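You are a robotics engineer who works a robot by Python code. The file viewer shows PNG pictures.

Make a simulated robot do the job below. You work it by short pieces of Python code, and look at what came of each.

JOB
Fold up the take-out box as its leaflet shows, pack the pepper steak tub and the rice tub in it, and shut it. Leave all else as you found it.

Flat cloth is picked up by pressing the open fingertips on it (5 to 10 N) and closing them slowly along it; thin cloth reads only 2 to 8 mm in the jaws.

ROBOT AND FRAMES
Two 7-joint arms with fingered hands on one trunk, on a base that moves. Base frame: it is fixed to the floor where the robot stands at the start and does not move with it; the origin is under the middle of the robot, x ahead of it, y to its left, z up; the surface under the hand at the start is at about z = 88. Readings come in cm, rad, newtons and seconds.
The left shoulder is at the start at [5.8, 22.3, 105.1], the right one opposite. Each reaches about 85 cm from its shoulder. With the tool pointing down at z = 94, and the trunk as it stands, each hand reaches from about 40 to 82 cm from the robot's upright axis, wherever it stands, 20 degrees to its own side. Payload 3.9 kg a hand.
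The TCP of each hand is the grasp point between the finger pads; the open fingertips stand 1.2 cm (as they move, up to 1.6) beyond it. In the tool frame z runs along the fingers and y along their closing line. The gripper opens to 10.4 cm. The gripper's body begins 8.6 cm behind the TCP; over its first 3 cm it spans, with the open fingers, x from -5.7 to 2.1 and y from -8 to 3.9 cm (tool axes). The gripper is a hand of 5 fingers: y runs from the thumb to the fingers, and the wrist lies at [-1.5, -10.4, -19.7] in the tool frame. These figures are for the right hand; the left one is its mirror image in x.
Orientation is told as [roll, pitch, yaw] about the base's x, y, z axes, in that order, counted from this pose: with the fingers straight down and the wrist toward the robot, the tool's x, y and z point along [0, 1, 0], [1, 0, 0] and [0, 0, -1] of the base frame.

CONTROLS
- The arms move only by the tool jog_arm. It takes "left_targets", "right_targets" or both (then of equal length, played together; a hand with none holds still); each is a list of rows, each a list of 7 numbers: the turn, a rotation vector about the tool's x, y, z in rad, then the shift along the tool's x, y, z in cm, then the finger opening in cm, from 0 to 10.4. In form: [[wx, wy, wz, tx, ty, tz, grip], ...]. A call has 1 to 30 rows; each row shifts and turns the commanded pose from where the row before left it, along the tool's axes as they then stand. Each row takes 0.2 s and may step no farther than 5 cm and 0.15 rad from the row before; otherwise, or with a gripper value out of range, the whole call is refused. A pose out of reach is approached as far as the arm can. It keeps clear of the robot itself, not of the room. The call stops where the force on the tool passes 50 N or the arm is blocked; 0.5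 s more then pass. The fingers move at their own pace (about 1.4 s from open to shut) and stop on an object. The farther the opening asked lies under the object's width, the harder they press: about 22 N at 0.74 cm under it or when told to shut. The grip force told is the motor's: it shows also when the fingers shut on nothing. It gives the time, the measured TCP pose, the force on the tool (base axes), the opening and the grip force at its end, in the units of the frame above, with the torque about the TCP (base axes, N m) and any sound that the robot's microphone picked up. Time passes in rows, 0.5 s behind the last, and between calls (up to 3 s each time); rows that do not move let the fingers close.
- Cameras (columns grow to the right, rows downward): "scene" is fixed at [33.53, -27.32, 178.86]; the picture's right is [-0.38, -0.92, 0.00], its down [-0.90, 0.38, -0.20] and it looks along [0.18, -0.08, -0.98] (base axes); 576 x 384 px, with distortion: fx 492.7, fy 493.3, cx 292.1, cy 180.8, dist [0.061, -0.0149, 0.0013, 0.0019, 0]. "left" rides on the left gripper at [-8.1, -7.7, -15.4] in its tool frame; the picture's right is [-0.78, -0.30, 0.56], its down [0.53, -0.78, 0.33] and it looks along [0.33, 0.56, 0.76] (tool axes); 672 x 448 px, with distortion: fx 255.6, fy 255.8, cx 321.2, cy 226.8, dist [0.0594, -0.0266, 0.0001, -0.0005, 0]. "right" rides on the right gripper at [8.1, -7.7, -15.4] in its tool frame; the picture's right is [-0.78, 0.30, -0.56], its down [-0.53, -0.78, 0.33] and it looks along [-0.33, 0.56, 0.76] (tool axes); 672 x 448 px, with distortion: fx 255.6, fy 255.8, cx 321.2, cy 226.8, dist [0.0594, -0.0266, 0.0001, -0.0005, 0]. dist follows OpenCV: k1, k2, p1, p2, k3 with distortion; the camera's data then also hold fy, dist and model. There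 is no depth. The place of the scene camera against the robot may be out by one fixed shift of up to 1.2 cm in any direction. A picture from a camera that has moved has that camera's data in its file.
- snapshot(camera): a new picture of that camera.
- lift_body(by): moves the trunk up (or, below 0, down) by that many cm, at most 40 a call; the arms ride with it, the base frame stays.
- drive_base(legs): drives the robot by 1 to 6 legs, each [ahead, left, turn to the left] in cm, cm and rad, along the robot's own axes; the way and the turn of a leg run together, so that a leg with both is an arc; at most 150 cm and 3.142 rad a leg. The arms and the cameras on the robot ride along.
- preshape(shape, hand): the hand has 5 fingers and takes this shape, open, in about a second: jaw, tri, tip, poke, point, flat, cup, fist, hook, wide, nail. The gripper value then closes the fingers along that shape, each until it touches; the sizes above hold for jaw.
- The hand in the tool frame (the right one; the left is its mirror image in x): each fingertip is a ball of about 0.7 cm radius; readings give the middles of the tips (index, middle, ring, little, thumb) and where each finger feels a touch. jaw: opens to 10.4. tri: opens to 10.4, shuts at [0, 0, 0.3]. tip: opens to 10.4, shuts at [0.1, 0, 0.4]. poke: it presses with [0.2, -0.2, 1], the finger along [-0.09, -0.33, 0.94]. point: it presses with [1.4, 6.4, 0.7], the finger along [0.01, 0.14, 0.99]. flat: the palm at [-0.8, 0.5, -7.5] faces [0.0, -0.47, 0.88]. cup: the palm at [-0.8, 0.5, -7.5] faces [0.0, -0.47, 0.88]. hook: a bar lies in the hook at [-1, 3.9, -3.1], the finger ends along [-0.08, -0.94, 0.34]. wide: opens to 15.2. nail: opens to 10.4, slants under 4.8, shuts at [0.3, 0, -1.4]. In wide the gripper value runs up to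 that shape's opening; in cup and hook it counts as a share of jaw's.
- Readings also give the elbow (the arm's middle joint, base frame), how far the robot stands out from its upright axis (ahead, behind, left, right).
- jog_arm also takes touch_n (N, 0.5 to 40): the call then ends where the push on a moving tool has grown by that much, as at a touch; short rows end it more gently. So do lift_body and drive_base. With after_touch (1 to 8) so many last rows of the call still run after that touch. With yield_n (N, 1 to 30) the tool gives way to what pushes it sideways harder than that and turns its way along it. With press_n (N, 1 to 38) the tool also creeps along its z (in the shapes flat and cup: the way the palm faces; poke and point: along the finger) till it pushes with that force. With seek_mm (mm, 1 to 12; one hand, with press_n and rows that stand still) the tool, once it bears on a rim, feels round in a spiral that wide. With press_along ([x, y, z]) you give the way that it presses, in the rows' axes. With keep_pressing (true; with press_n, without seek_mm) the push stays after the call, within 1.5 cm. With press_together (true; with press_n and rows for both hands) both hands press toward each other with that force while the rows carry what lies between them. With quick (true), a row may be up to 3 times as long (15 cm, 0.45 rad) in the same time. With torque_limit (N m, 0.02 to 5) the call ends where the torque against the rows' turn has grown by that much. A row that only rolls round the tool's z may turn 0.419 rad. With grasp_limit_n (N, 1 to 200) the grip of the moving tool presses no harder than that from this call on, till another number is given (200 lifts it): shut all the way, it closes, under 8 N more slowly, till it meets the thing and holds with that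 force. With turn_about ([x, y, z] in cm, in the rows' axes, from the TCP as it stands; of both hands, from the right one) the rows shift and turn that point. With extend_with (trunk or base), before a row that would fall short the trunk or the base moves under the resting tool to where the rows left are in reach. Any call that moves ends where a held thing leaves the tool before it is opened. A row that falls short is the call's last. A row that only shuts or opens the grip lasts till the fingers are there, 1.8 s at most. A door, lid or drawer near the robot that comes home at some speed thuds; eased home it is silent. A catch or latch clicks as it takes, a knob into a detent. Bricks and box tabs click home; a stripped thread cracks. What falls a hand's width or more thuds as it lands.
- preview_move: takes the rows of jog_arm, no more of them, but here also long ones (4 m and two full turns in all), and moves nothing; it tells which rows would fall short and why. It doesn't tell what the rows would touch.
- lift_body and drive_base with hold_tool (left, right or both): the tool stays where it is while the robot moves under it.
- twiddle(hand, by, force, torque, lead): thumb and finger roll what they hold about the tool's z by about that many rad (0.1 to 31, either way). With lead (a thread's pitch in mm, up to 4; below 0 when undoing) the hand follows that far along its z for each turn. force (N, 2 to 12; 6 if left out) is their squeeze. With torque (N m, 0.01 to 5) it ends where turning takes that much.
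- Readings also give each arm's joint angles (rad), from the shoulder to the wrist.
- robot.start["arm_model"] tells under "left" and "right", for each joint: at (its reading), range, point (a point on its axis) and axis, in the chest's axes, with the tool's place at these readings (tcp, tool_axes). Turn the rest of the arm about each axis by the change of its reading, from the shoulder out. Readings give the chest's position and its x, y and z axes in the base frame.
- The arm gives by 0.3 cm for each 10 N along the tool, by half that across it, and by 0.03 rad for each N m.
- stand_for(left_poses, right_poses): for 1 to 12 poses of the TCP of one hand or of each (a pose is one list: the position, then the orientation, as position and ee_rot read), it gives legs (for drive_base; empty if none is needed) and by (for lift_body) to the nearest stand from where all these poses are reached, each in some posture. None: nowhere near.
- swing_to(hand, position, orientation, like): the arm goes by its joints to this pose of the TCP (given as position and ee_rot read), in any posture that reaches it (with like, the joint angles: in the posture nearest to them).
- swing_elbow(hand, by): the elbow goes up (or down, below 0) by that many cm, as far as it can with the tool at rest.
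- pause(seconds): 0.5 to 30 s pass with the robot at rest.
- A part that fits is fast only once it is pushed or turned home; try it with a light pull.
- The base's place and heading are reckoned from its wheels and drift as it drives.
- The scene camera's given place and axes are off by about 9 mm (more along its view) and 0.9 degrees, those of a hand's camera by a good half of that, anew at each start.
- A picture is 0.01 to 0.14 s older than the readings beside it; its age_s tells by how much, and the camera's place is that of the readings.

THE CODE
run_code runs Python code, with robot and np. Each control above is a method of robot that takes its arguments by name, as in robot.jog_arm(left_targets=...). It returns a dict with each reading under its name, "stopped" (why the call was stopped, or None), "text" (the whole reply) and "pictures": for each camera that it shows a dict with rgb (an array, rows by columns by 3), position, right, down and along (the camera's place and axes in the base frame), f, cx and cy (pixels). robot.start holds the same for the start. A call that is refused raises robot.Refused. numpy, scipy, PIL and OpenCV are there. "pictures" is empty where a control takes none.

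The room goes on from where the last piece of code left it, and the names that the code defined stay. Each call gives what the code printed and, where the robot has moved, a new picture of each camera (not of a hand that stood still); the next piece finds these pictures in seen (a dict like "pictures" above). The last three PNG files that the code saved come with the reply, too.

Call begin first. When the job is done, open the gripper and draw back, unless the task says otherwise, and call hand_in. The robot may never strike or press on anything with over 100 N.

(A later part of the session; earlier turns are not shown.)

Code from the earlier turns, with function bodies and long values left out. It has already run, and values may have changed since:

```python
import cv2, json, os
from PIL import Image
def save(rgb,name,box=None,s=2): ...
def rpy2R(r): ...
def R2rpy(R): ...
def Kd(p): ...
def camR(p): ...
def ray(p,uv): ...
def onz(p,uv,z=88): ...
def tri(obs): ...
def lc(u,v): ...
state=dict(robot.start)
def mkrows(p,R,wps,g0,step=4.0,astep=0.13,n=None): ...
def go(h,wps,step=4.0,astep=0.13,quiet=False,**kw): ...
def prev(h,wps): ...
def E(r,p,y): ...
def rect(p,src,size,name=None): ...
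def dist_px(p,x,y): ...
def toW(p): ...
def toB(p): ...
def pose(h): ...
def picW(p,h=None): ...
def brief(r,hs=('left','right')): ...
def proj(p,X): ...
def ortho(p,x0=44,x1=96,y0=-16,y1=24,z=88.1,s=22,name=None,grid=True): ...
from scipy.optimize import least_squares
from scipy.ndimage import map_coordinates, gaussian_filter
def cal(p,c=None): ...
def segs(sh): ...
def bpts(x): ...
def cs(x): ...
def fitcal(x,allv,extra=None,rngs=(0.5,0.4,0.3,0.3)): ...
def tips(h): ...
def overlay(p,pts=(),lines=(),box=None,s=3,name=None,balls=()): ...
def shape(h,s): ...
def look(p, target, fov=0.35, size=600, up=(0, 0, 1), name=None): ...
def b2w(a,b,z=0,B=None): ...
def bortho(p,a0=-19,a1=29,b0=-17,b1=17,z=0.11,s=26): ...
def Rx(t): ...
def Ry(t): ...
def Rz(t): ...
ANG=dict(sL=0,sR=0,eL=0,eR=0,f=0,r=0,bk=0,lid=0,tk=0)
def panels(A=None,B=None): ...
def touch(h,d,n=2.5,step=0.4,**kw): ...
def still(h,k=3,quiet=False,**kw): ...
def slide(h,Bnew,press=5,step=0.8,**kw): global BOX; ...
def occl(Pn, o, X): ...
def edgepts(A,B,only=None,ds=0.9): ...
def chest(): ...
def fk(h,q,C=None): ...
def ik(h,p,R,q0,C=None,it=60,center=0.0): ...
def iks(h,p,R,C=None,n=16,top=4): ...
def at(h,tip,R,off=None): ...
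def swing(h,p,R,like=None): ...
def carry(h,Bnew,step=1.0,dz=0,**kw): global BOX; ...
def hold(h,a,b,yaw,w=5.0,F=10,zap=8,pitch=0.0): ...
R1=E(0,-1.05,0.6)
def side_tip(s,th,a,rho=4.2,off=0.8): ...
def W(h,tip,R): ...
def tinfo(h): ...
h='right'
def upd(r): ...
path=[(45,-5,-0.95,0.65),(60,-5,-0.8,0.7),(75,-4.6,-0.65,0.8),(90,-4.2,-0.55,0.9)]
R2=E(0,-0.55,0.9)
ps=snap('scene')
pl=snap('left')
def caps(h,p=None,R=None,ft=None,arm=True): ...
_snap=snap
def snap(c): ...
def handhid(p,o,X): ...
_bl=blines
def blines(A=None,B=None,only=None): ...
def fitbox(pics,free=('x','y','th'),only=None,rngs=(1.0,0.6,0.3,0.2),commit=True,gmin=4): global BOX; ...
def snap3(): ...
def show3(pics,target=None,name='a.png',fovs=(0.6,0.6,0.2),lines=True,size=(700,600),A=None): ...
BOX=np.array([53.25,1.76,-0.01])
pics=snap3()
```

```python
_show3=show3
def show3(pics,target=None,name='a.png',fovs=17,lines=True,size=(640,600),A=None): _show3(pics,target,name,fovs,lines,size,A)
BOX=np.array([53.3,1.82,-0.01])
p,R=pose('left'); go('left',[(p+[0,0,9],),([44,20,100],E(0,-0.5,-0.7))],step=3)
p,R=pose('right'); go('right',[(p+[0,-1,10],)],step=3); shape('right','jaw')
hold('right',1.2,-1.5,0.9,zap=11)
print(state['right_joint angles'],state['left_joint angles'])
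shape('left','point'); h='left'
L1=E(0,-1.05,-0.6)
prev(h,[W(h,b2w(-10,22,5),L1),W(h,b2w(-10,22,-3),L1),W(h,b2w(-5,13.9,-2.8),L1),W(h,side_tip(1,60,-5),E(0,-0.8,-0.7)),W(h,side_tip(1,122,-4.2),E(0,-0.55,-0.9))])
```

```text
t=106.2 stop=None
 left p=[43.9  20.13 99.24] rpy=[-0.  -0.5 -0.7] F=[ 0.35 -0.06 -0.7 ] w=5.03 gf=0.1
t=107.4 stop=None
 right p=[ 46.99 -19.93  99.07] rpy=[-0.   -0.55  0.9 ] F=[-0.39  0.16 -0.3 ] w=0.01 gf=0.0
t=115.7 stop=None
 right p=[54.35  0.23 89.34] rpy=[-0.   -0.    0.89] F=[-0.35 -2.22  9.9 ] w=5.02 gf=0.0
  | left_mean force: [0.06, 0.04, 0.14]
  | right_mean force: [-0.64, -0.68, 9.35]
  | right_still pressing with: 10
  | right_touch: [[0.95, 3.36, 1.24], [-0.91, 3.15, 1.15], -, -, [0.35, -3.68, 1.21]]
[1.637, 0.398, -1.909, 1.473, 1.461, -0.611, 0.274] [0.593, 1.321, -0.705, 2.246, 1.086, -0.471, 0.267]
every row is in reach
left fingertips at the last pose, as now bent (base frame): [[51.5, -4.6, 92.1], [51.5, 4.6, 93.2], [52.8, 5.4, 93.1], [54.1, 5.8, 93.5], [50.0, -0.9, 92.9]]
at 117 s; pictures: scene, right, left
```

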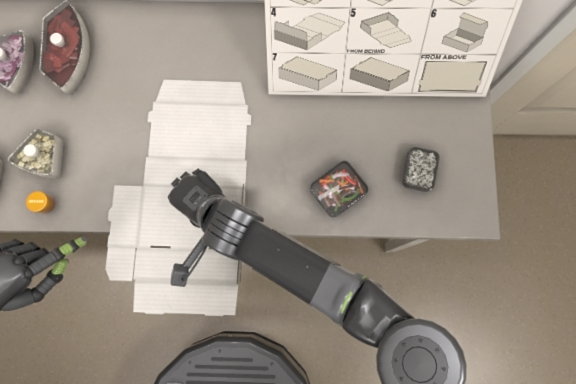

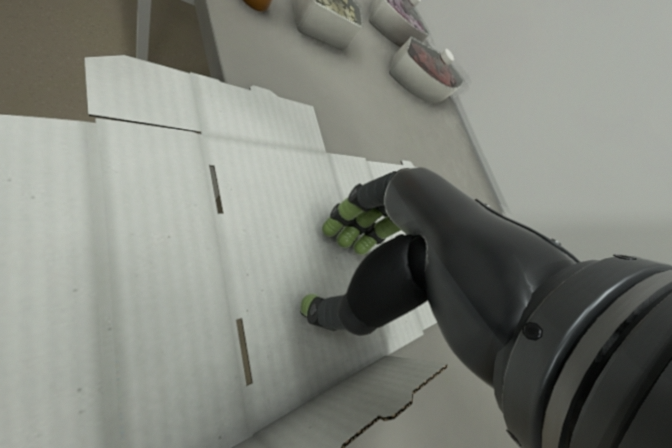

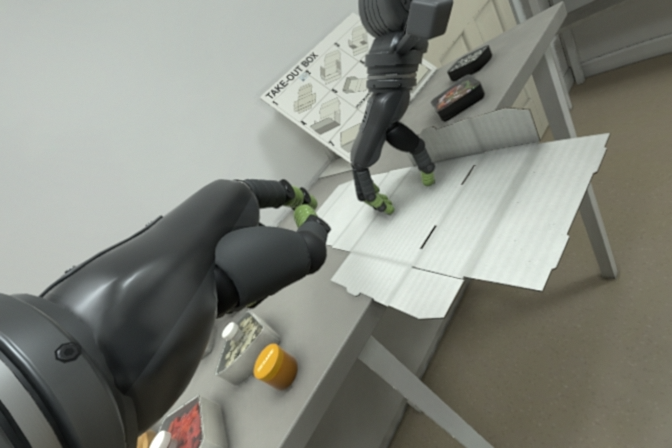

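```python
pics=snap3(); fitbox(pics,free=('x','y','th','sR'),rngs=(0.5,0.3,0.2))
go(h,[W(h,b2w(-10,22,5),L1),W(h,b2w(-10,22,-3),L1)],step=2.5); print(state['left_fingertips'])
go(h,[W(h,b2w(-8,17,-3),L1),W(h,b2w(-5,13.9,-2.8),L1)],step=1,touch_n=5); tinfo(h)
r=go(h,[W(h,side_tip(1,th,-5),L1) for th in(0,10,20,30)],step=0.5,touch_n=8); tinfo(h)
if not r['stopped']:
    r=go(h,[W(h,side_tip(1,th,a),E(0,pi,-ya)) for th,a,pi,ya in path],step=0.7,astep=0.06,touch_n=8); tinfo(h)
L2=E(0,-0.55,-0.9)
if not r['stopped']:
    go(h,[W(h,side_tip(1,th,-4.2),L2) for th in(100,110,122)],step=0.5,touch_n=8); still(h,4); tinfo(h)
    go(h,[W(h,side_tip(1,th,-4.2),L2) for th in(100,80)]+[W(h,b2w(-8,15,4.5),L2)],step=0.7); still(h,5,quiet=True)
    ANG['sL']=90; pics=snap3(); fitbox(pics,free=('x','y','th','sR','sL','eL','eR','f','r'),rngs=(0.5,0.3,0.2)); show3(pics,b2w(-4,2,2))
```

```text
fit [53.261, 1.891, -0.011] {'sR': 85} n 723 med 0.41
t=120.7 stop=None
 left p=[41.84 26.81 79.48] rpy=[-0.   -1.05 -0.6 ] F=[ 0.37 -0.6  -0.4 ] w=0.00 gf=0.0
  | right_still pressing with: 10
  | right_touch: [[1.04, 3.38, 1.25], [-0.89, 3.14, 1.17], -, -, [0.19, -3.58, 1.15]]
[[-1.42, 6.25, 0.06], [1.02, -0.68, -5.72], [2.54, -1.07, -6.16], [3.7, -0.95, -6.72], [-1.71, 3.08, -2.76]]
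t=125.1 stop=None
 left p=[46.7  18.76 79.72] rpy=[-0.   -1.05 -0.59] F=[-0.21  0.24 -0.8 ] w=0.00 gf=0.1
  | right_still pressing with: 10
  | right_touch: [[1.0, 3.37, 1.26], [-0.87, 3.08, 1.19], -, -, [0.4, -3.81, 1.19]]
   idx [48.53 15.82 85.11] touch None
t=127.8 stop=None
 left p=[46.54 18.52 84.07] rpy=[ 0.01 -1.05 -0.61] F=[-0.16  0.37 -2.2 ] w=9.61 gf=0.1
  | left_touch: [[-1.69, 6.63, -1.74], -, -, -, -]
  | right_still pressing with: 10
  | right_touch: [-, [-0.85, 3.11, 1.2], -, -, [0.46, -3.77, 1.18]]
   idx [48.34 15.52 89.44] touch [[-1.69, 6.63, -1.74], None, None, None, None]
t=131.0 stop=None
 left p=[47.03 17.43 88.92] rpy=[-0.   -0.55 -0.89] F=[0.05 2.42 0.6 ] w=0.01 gf=0.0
  | left_touch: [[-1.82, 6.77, 0.58], -, -, -, -]
  | right_still pressing with: 10
  | right_touch: [-, [-0.87, 3.07, 1.23], -, -, [0.41, -3.64, 1.23]]
   idx [49.27 12.54 92.15] touch [[-1.82, 6.77, 0.58], None, None, None, None]
t=132.8 stop=None
 left p=[46.93 15.22 88.75] rpy=[-0.   -0.56 -0.9 ] F=[-0.28  1.4  -0.3 ] w=0.01 gf=0.1
  | left_touch: [[-1.99, 6.88, 0.58], -, -, -, -]
  | right_still pressing with: 10
  | right_touch: [[0.95, 3.36, 1.22], [-0.67, 3.04, 1.2], -, -, [0.4, -3.53, 1.23]]
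t=134.6 stop=None
 left p=[46.88 14.99 88.81] rpy=[-0.01 -0.56 -0.9 ] F=[0.21 0.53 1.1 ] w=9.63 gf=0.1
  | left_mean force: [0.28, 1.06, 0.49]
  | left_touch: [[-1.79, 6.81, 0.53], -, -, -, -]
  | right_mean force: [0.45, 1.22, 9.31]
  | right_still pressing with: 10
  | right_touch: [[0.95, 3.41, 1.24], [-0.79, 3.07, 1.2], -, -, [0.43, -3.71, 1.17]]
   idx [49.2  10.01 92.21] touch [[-1.79, 6.81, 0.53], None, None, None, None]
t=138.0 stop=None
 left p=[43.15 22.19 89.15] rpy=[ 0.   -0.54 -0.91] F=[-0.04  0.85  0.2 ] w=0.00 gf=0.1
  | right_still pressing with: 10
  | right_touch: [[1.01, 3.39, 1.17], -, -, -, [0.31, -3.74, 1.2]]
fit [53.355, 1.66, -0.005] {'sR': 86, 'sL': 87, 'eL': -2, 'eR': 7, 'f': -3, 'r': 6} n 625 med 0.39
at 140 s; pictures: scene, right, left, a.png
```

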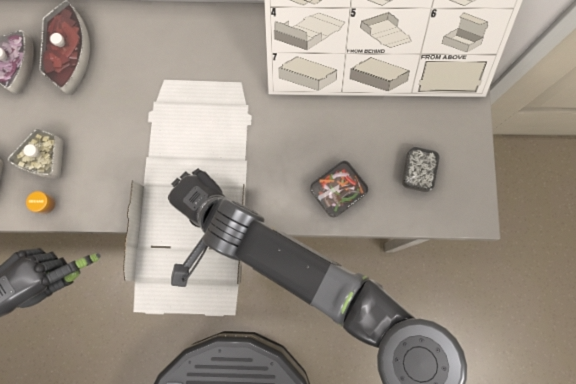

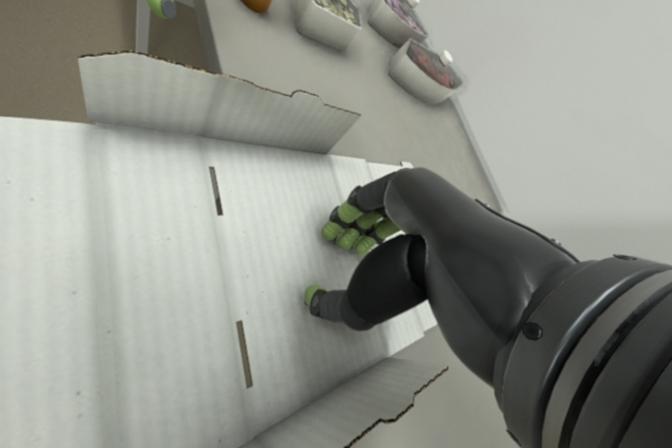

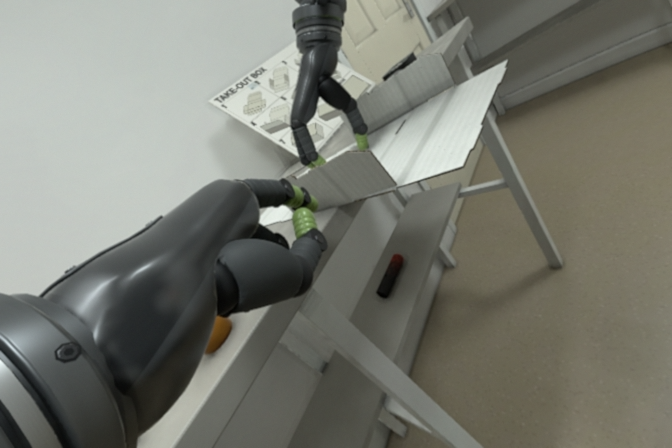

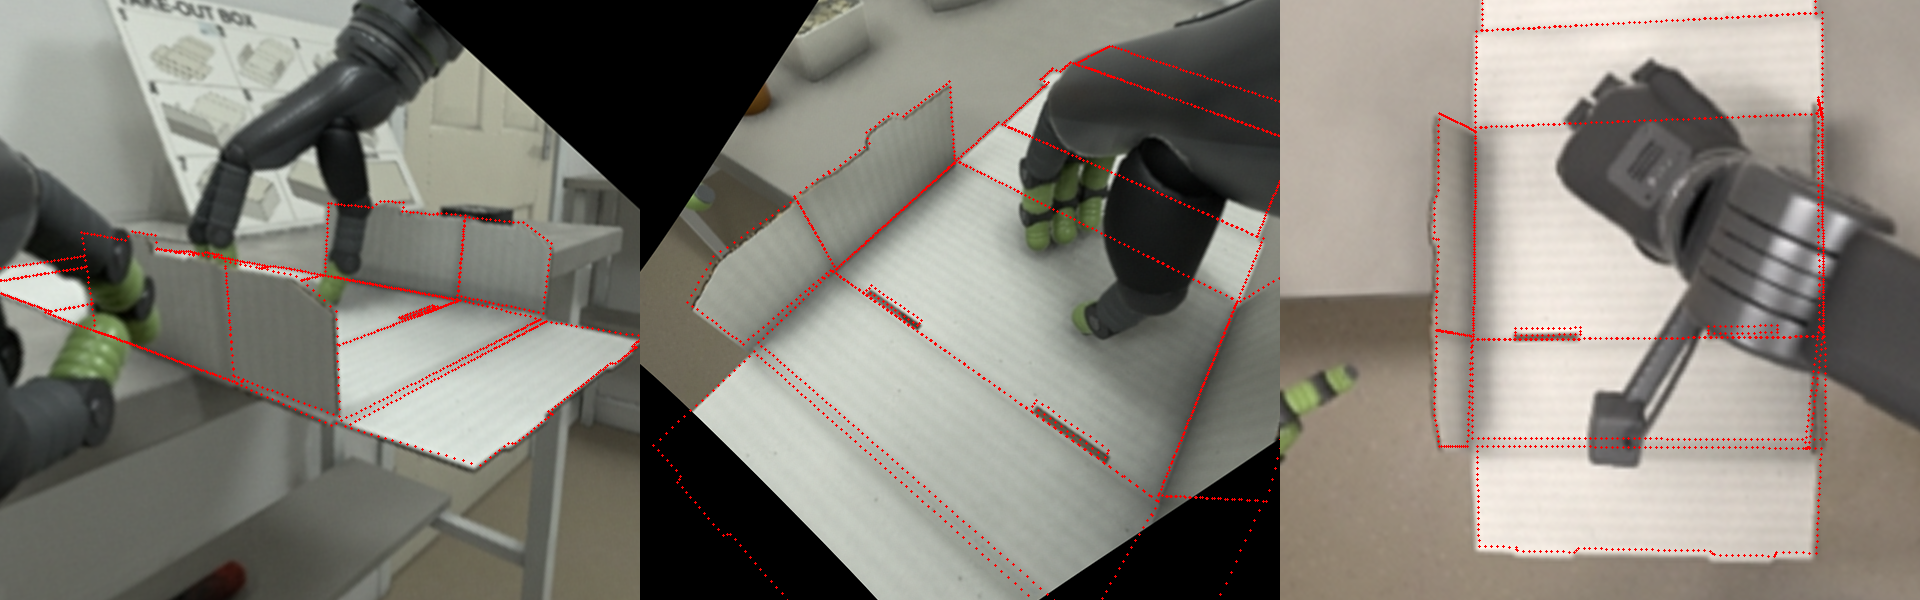

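```python
ANG.update(eR=1,eL=0,f=0,r=0); BOX=np.array([53.3,1.72,-0.007])
def ear_tip(s,ph,rho=4.5,z=3.0,off=0.8):
    t=np.radians(ph); return b2w(-5.75-rho*np.cos(t)-off*np.sin(t),s*(9.68-rho*np.sin(t)+off*np.cos(t)),z)
def earpath(h,phs):
    s=1 if h=='left' else -1
    return [W(h,ear_tip(s,ph),E(0,-0.55,-s*np.interp(ph,[0,60,125],[0.9,0.55,-0.03]))) for ph in phs]
prev(h,earpath(h,[-20,0,30,60,90,125]))
r=go(h,earpath(h,[-25,-10]),step=1.5)
r=go(h,earpath(h,[0,15,30,45,60,75,90]),step=0.7,astep=0.06,touch_n=6); tinfo(h)
ANG['eL']=90; pics=snap3(); show3(pics,b2w(-4,4,2))
```

```text
every row is in reach
left fingertips at the last pose, as now bent (base frame): [[50.6, -7.0, 91.0], [43.3, -1.4, 92.2], [43.3, 0.1, 92.5], [43.6, 1.3, 92.9], [46.7, -5.7, 91.6]]
t=141.7 stop=None
 left p=[41.05 18.09 87.78] rpy=[-0.   -0.55 -0.9 ] F=[ 0.05  0.13 -0.7 ] w=0.00 gf=0.0
  | right_still pressing with: 10
  | right_touch: [[0.95, 3.21, 1.22], [-0.69, 2.94, 1.2], -, -, [0.37, -3.12, 1.09]]
t=146.6 stop=None
 left p=[42.14  9.88 87.6 ] rpy=[ 0.   -0.55 -0.28] F=[-0.45  0.02 -0.5 ] w=0.00 gf=0.0
  | left_touch: [[-1.02, 6.93, 0.48], -, -, -, -]
  | right_still pressing with: 10
  | right_touch: [[0.92, 3.19, 1.21], [-0.67, 2.93, 1.23], -, -, [0.41, -3.11, 1.07]]
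   idx [46.94  7.01 90.93] touch [[-1.02, 6.93, 0.48], None, None, None, None]
at 147 s; pictures: scene, right, left, a.png
```

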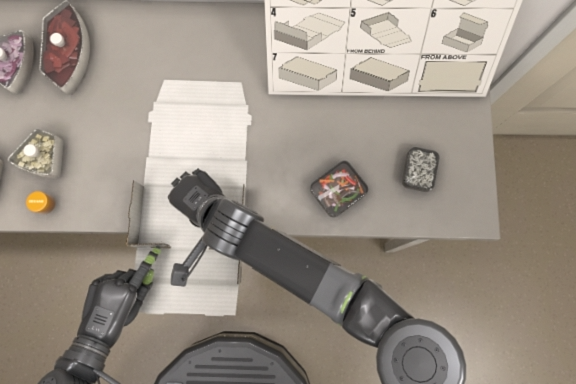

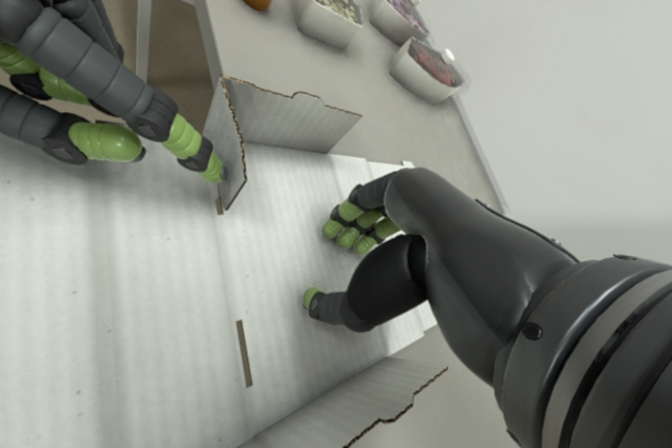

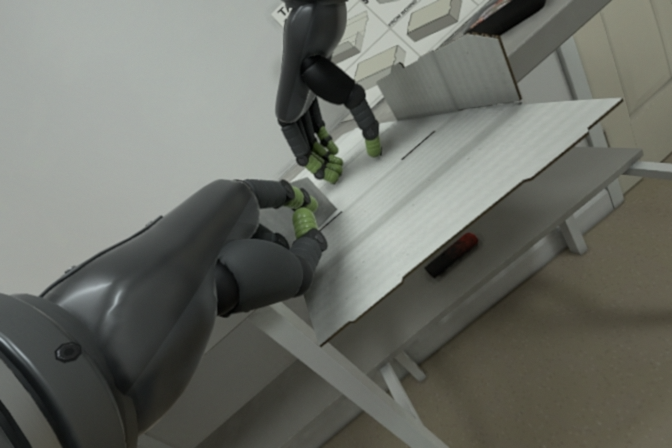

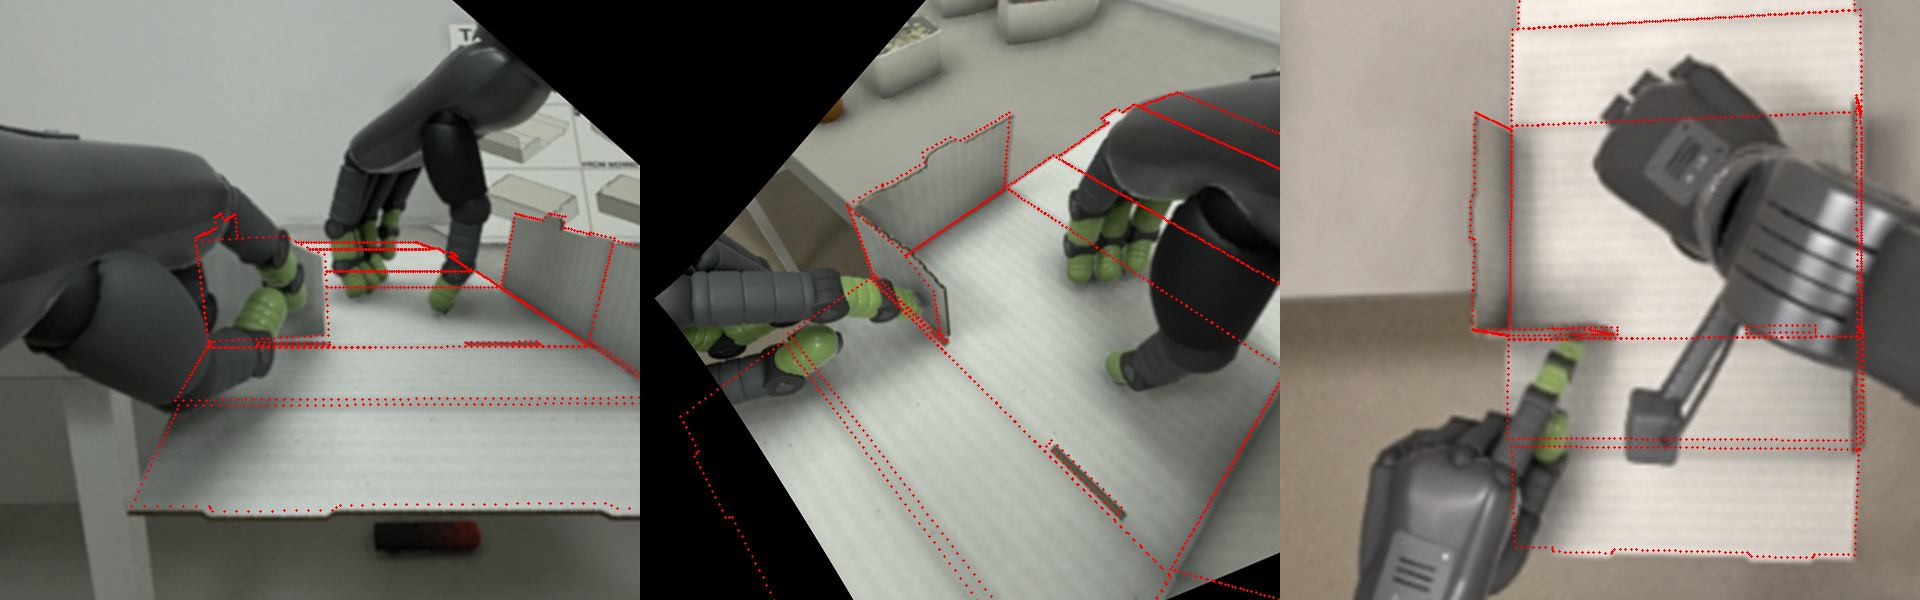

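```python
r=go(h,earpath(h,[100,110,119]),step=0.5,astep=0.06,touch_n=6); still(h,4,quiet=True); tinfo(h)
r=go(h,earpath(h,[100,80,60]),step=0.8,astep=0.08)
go(h,[W(h,b2w(-13,12,6),E(0,-0.5,-0.6))])
ANG['eL']=85; pics=snap3(); fitbox(pics,free=('x','y','th','sR','sL','eL'),rngs=(0.6,0.3,0.2)); show3(pics,b2w(-4,4,2))
```

```text
t=148.3 stop=None
 left p=[43.68  8.61 87.61] rpy=[ 0.   -0.55 -0.03] F=[-1.35 -0.15  0.1 ] w=0.00 gf=0.2
  | left_touch: [[-0.93, 6.89, 0.51], -, -, -, -]
  | right_still pressing with: 10
  | right_touch: [[0.9, 3.35, 1.22], [-0.73, 3.01, 1.17], -, -, [0.43, -3.05, 1.11]]
   idx [48.9   7.01 90.82] touch None
t=151.7 stop=None
 left p=[40.91 11.92 87.68] rpy=[ 0.   -0.55 -0.54] F=[ 0.3   0.57 -0.4 ] w=9.62 gf=0.1
  | right_still pressing with: 10
  | right_touch: [[0.87, 3.25, 1.22], [-0.7, 2.95, 1.15], -, -, [0.41, -3.15, 1.07]]
t=152.8 stop=None
 left p=[36.59 18.1  90.91] rpy=[-0.01 -0.5  -0.6 ] F=[-0.49  0.12 -0.4 ] w=9.62 gf=0.0
  | right_still pressing with: 10
  | right_touch: [[0.93, 3.25, 1.21], [-0.67, 2.95, 1.17], -, -, [0.36, -3.0, 1.16]]
fit [53.183, 1.692, -0.007] {'sR': 84, 'sL': 83, 'eL': 83} n 660 med 0.51
at 153 s; pictures: scene, left, a.png
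```

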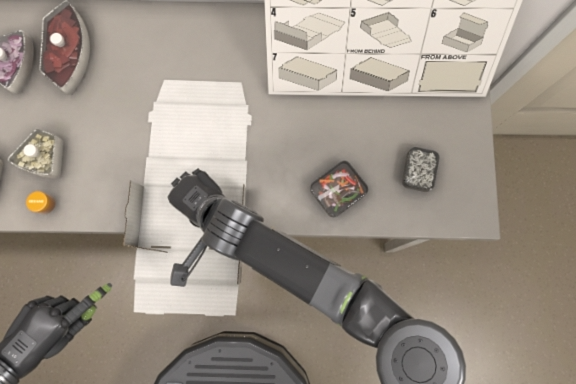

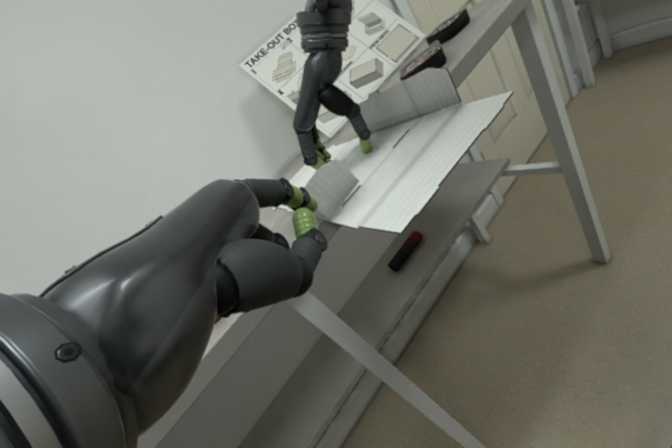

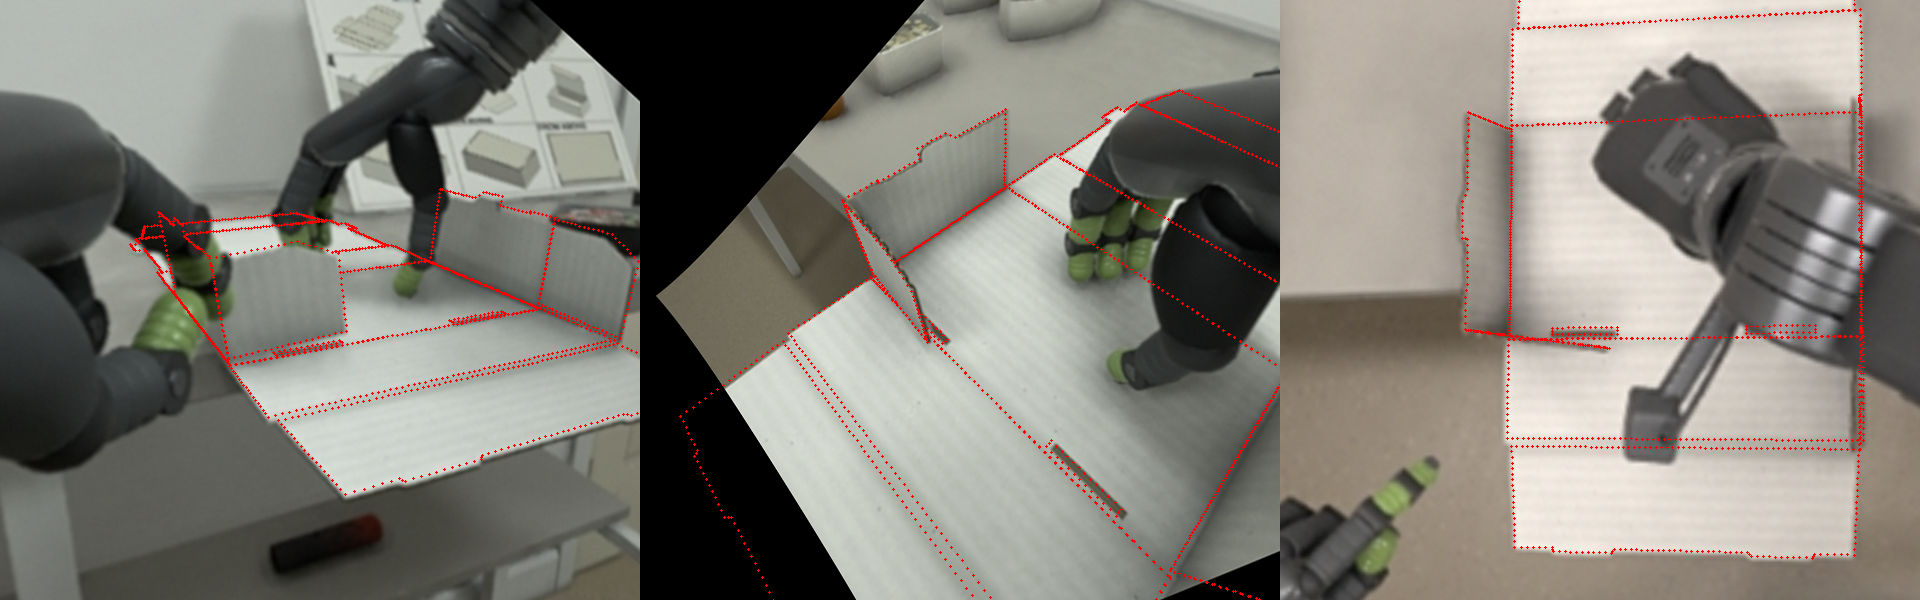

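```python
p,R=pose('left'); go('left',[(p+[0,4,10],)],step=3,quiet=True); shape('left','jaw')
p,R=pose('right'); go('right',[(p+[0,0,10],),([42,-20,100],E(0,-0.55,0.9))],step=3,quiet=True); shape('right','point')
hold('left',1.2,1.5,-0.9,zap=11)
h='right'
go(h,[W(h,b2w(-4.2,-15,4.5),R2)],step=2.5,quiet=True)
pics=snap3(); ANG['sR']=87; fitbox(pics,free=('x','y','th','sR','sL','eL'),rngs=(0.4,0.3,0.2)); show3(pics,b2w(-4,0,2))
```

```text
t=166.9 stop=None
 left p=[54.31  3.04 89.43] rpy=[ 0.   -0.01 -0.91] F=[-0.37  1.36  9.7 ] w=5.00 gf=0.1
  | left_mean force: [0.76, 0.8, 9.01]
  | left_still pressing with: 10
  | left_touch: [[-0.97, 3.36, 1.18], [0.88, 3.06, 1.21], -, -, [-0.37, -3.74, 1.22]]
  | right_mean force: [0.03, -0.12, -0.08]
fit [53.289, 1.832, -0.009] {'sR': 88, 'sL': 81, 'eL': 82} n 669 med 0.44
at 169 s; pictures: scene, right, left, a.png
```

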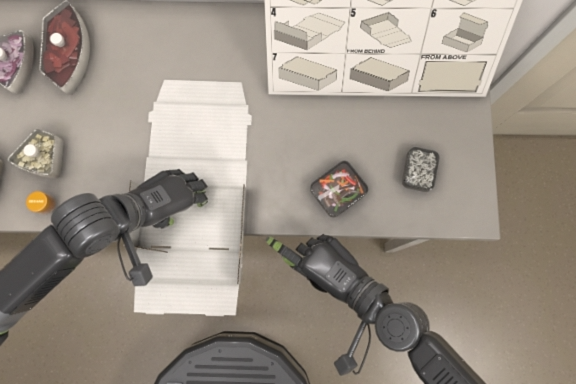

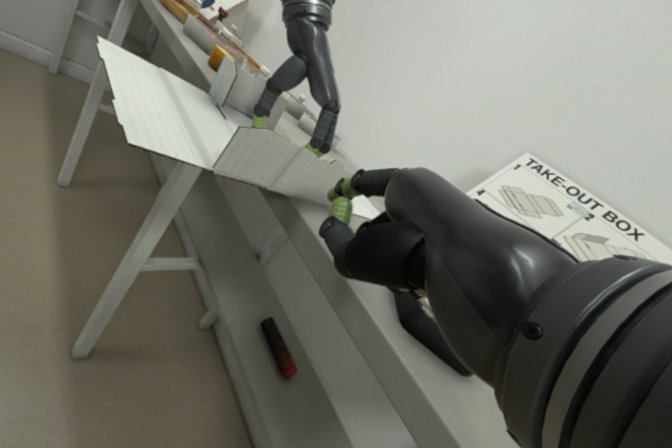

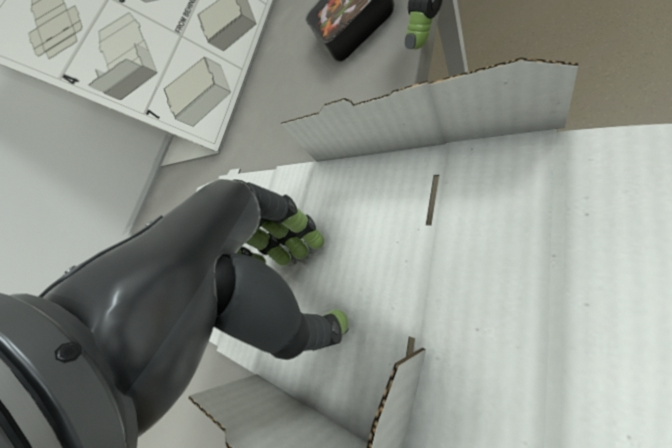

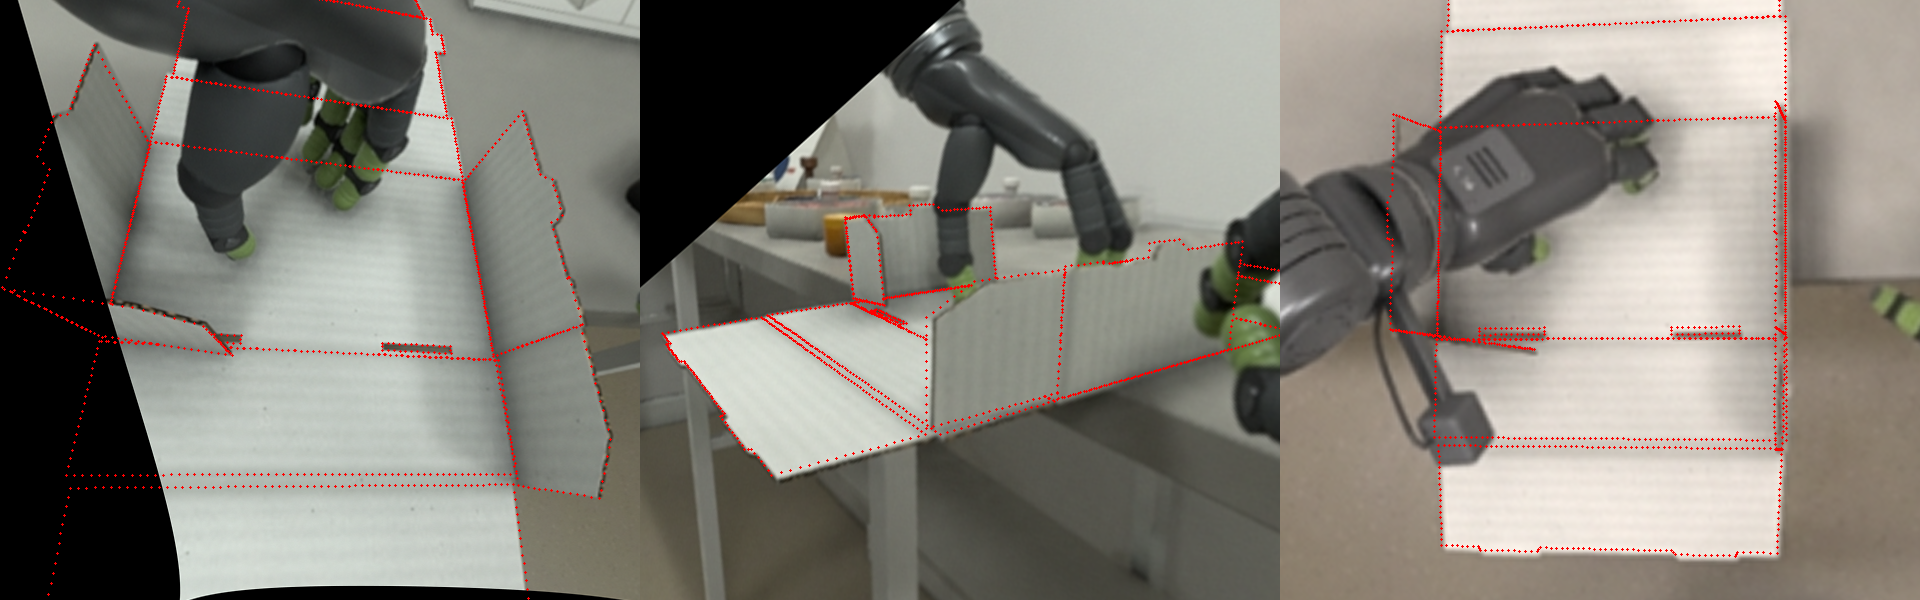

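```python
go(h,[W(h,side_tip(-1,th,-4.2),R2) for th in(80,95,110,123)],step=0.6,touch_n=8,quiet=True); still(h,3,quiet=True); tinfo(h)
go(h,[W(h,side_tip(-1,th,-4.2),R2) for th in(100,80)]+[W(h,b2w(-8,-14,4),R2)],step=0.8,quiet=True)
r=go(h,earpath(h,[-25,-10]),step=1.5,quiet=True)
pics=snap3(); fitbox(pics,free=('sR','eR'),rngs=(0.4,0.3,0.2))
r=go(h,earpath(h,[0,15,30,45,60,75,90,100,110,120]),step=0.7,astep=0.06,touch_n=6); still(h,4,quiet=True); tinfo(h)
r=go(h,earpath(h,[100,80,60]),step=0.8,astep=0.08,quiet=True)
go(h,[W(h,b2w(-13,-12,6),E(0,-0.5,0.6))],quiet=True)
ANG['eR']=85; pics=snap3(); fitbox(pics,free=('x','y','th','sR','sL','eL','eR'),rngs=(0.6,0.3,0.2)); show3(pics,b2w(-4,0,2))
```

```text
idx [49.19 -6.26 91.88] touch [[1.93, 6.91, 0.47], None, None, None, None]
fit [53.289, 1.832, -0.009] {'sR': 92, 'eR': 3} n 636 med 0.44
t=183.2 stop=None
 right p=[43.68 -5.04 87.64] rpy=[ 0.   -0.55  0.02] F=[-0.39  0.16  0.5 ] w=0.00 gf=0.2
  | left_still pressing with: 10
  | left_touch: [[-0.99, 3.02, 1.14], [0.76, 3.03, 1.15], -, -, [-0.44, -3.06, 1.1]]
  | right_touch: [[1.02, 6.95, 0.61], -, -, -, -]
   idx [49.01 -3.51 91.03] touch [[1.02, 7.02, 0.5], None, None, None, None]
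fit [53.161, 1.745, -0.005] {'sR': 89, 'sL': 83, 'eL': 81, 'eR': 84} n 689 med 0.47
at 188 s; pictures: scene, right, left, a.png
```

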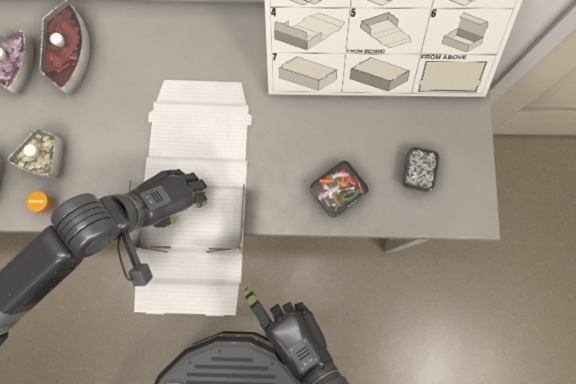

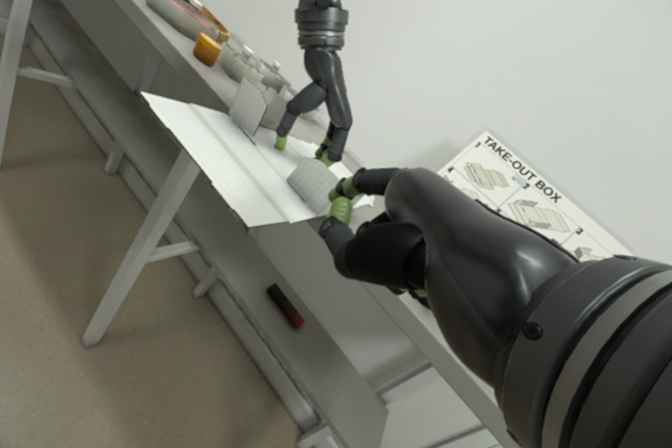

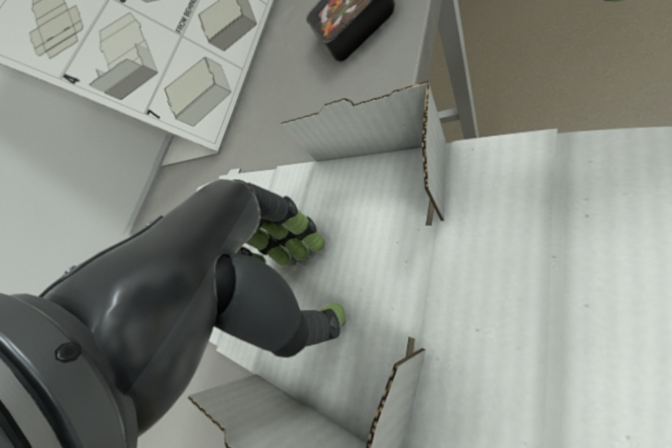

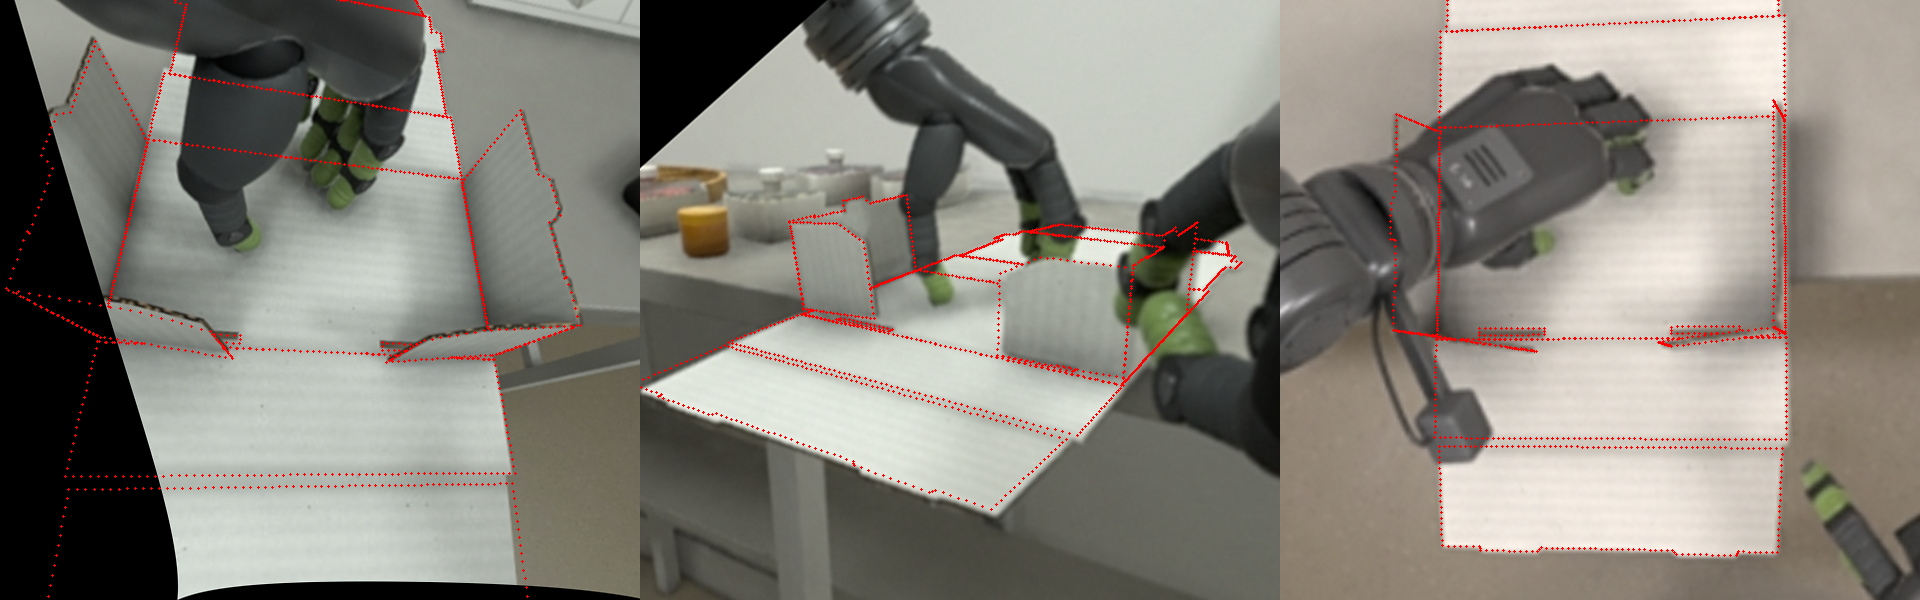

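```python
BOX=np.array([53.22,1.78,-0.007])
def front_tip(th,b,rho=4.3,off=0.8):
    t=np.radians(th); return b2w(-5.95-rho*np.cos(t)-off*np.sin(t),b,0.08+rho*np.sin(t)-off*np.cos(t))
R3=E(0,-1.05,0.95)
w1=[W(h,b2w(-13,-16,5),E(0,-0.8,0.9)),W(h,b2w(-12,-15,-3),R3),W(h,b2w(-10.2,-8.0,-3),R3)]
w2=[W(h,front_tip(th,-8.0),E(0,pi,ya)) for th,pi,ya in[(0,-1.05,.95),(15,-1.05,.95),(30,-1.05,.95),(45,-1.0,.9),(60,-0.9,.8)]]
prev(h,w1+w2)
go(h,w1[:2],step=2,quiet=True); r=go(h,w1[2:],step=1,touch_n=5,quiet=True)
r=go(h,w2,step=0.6,touch_n=8); still(h,4); tinfo(h)
ANG['f']=62; pics=snap3(); fitbox(pics,free=('f','r'),rngs=(1,0.6,0.3,0.2)); show3(pics,b2w(-4,0,2))
```

```text
every row is in reach
right fingertips at the last pose, as now bent (base frame): [[40.6, -17.5, 91.1], [33.4, -23.0, 89.3], [33.4, -24.6, 89.4], [33.6, -25.8, 89.6], [36.7, -18.6, 90.4]]
t=197.2 stop=None
 right p=[ 42.59 -10.1   86.4 ] rpy=[-0.   -0.9   0.81] F=[-2.36  0.18 -2.  ] w=9.60 gf=0.1
  | left_still pressing with: 10
  | left_touch: [[-0.94, 3.12, 1.19], [0.8, 3.0, 1.17], -, -, [-0.33, -3.14, 1.22]]
  | right_touch: [[1.06, 6.89, 0.49], -, -, -, -]
t=198.0 stop=None
 right p=[ 42.61 -10.08  86.4 ] rpy=[ 0.   -0.9   0.81] F=[-1.48 -0.1  -1.8 ] w=9.60 gf=0.1
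  | left_mean force: [0.48, -0.33, 9.26]
  | left_still pressing with: 10
  | left_touch: [[-0.93, 3.13, 1.09], [0.76, 3.03, 1.17], -, -, [-0.39, -3.15, 1.28]]
  | right_mean force: [-1.53, 0.68, -1.66]
  | right_touch: [[0.96, 6.86, 0.52], -, -, -, -]
   idx [44.3  -6.28 91.4 ] touch [[0.96, 6.86, 0.52], None, None, None, None]
fit [53.22, 1.78, -0.007] {'f': 60, 'r': 4} n 461 med 0.52
at 198 s; pictures: scene, right, a.png
```

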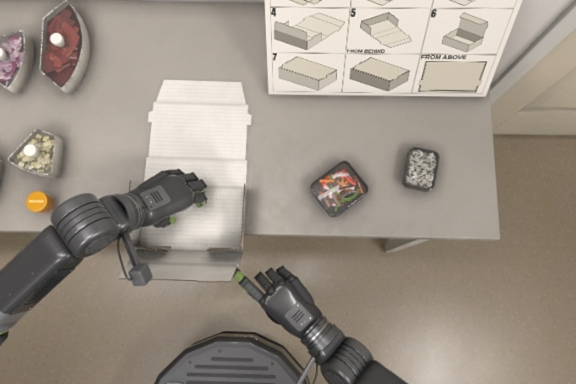

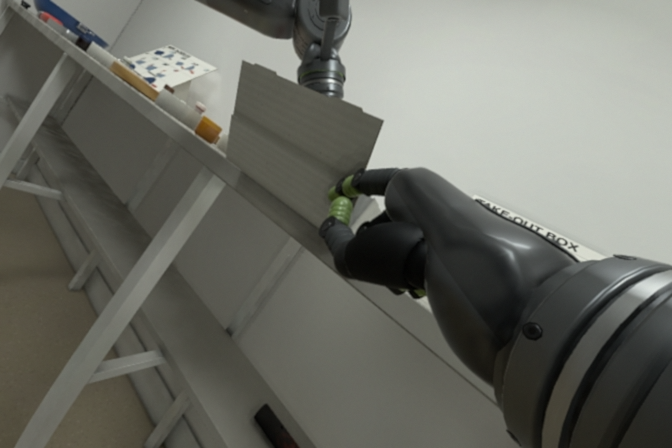

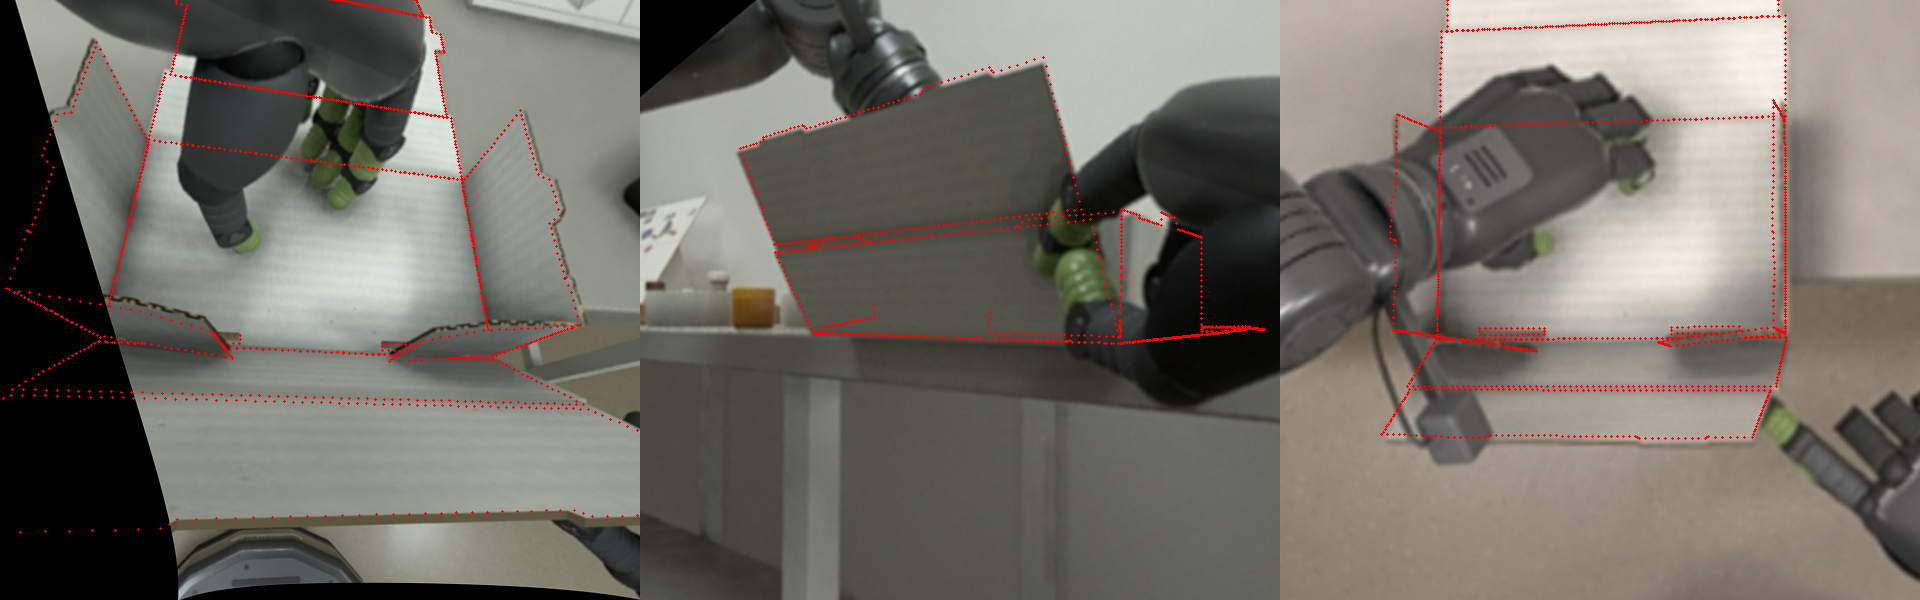

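```python
R4=E(0,-0.7,0.6)
r=go(h,[W(h,front_tip(75,-7.5),E(0,-0.8,0.7)),W(h,front_tip(88,-7),R4)],step=0.5,touch_n=4); still(h,4); tinfo(h)
ANG.update(f=89,eL=89,eR=89,r=0); pics=snap3(); fitbox(pics,free=('f','r','sL'),rngs=(0.6,0.3,0.2)); show3(pics,b2w(-4,0,4))
go(h,[W(h,front_tip(70,-7),R4),W(h,front_tip(45,-7),R4),W(h,b2w(-16,-12,2),R4),W(h,b2w(-16,-18,9),R4)],step=1,quiet=True)
ANG.update(f=58,eL=83,eR=84); pics=snap3(); fitbox(pics,free=('f','r'),rngs=(1,0.6,0.3,0.2)); show3(pics,b2w(-4,0,4),name='b.png')
```

```text
t=199.7 stop=None
 right p=[43.09 -9.02 88.48] rpy=[-0.  -0.7  0.6] F=[-3.66 -0.6   0.5 ] w=0.00 gf=0.1
  | left_still pressing with: 10
  | left_touch: [[-0.86, 3.07, 1.2], [0.8, 2.96, 1.21], -, -, [-0.41, -3.2, 1.21]]
  | right_touch: [[1.09, 7.08, 0.37], -, -, -, -]
t=200.6 stop=None
 right p=[43.14 -8.96 88.38] rpy=[-0.  -0.7  0.6] F=[-1.5   0.44  0.3 ] w=9.60 gf=0.1
  | left_mean force: [0.75, 0.43, 10.37]
  | left_still pressing with: 10
  | left_touch: [[-0.85, 3.05, 1.2], [0.78, 2.95, 1.17], -, -, [-0.38, -3.18, 1.16]]
  | right_mean force: [-1.64, 0.71, 0.84]
  | right_touch: [[1.02, 6.85, 0.41], -, -, -, -]
   idx [46.28 -5.1  92.46] touch [[1.02, 6.85, 0.41], None, None, None, None]
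fit [53.22, 1.78, -0.007] {'f': 93, 'r': -5, 'sL': 92} n 547 med 0.51
fit [53.22, 1.78, -0.007] {'f': 60, 'r': -1} n 508 med 0.49
at 206 s; pictures: scene, right, a.png, b.png
```

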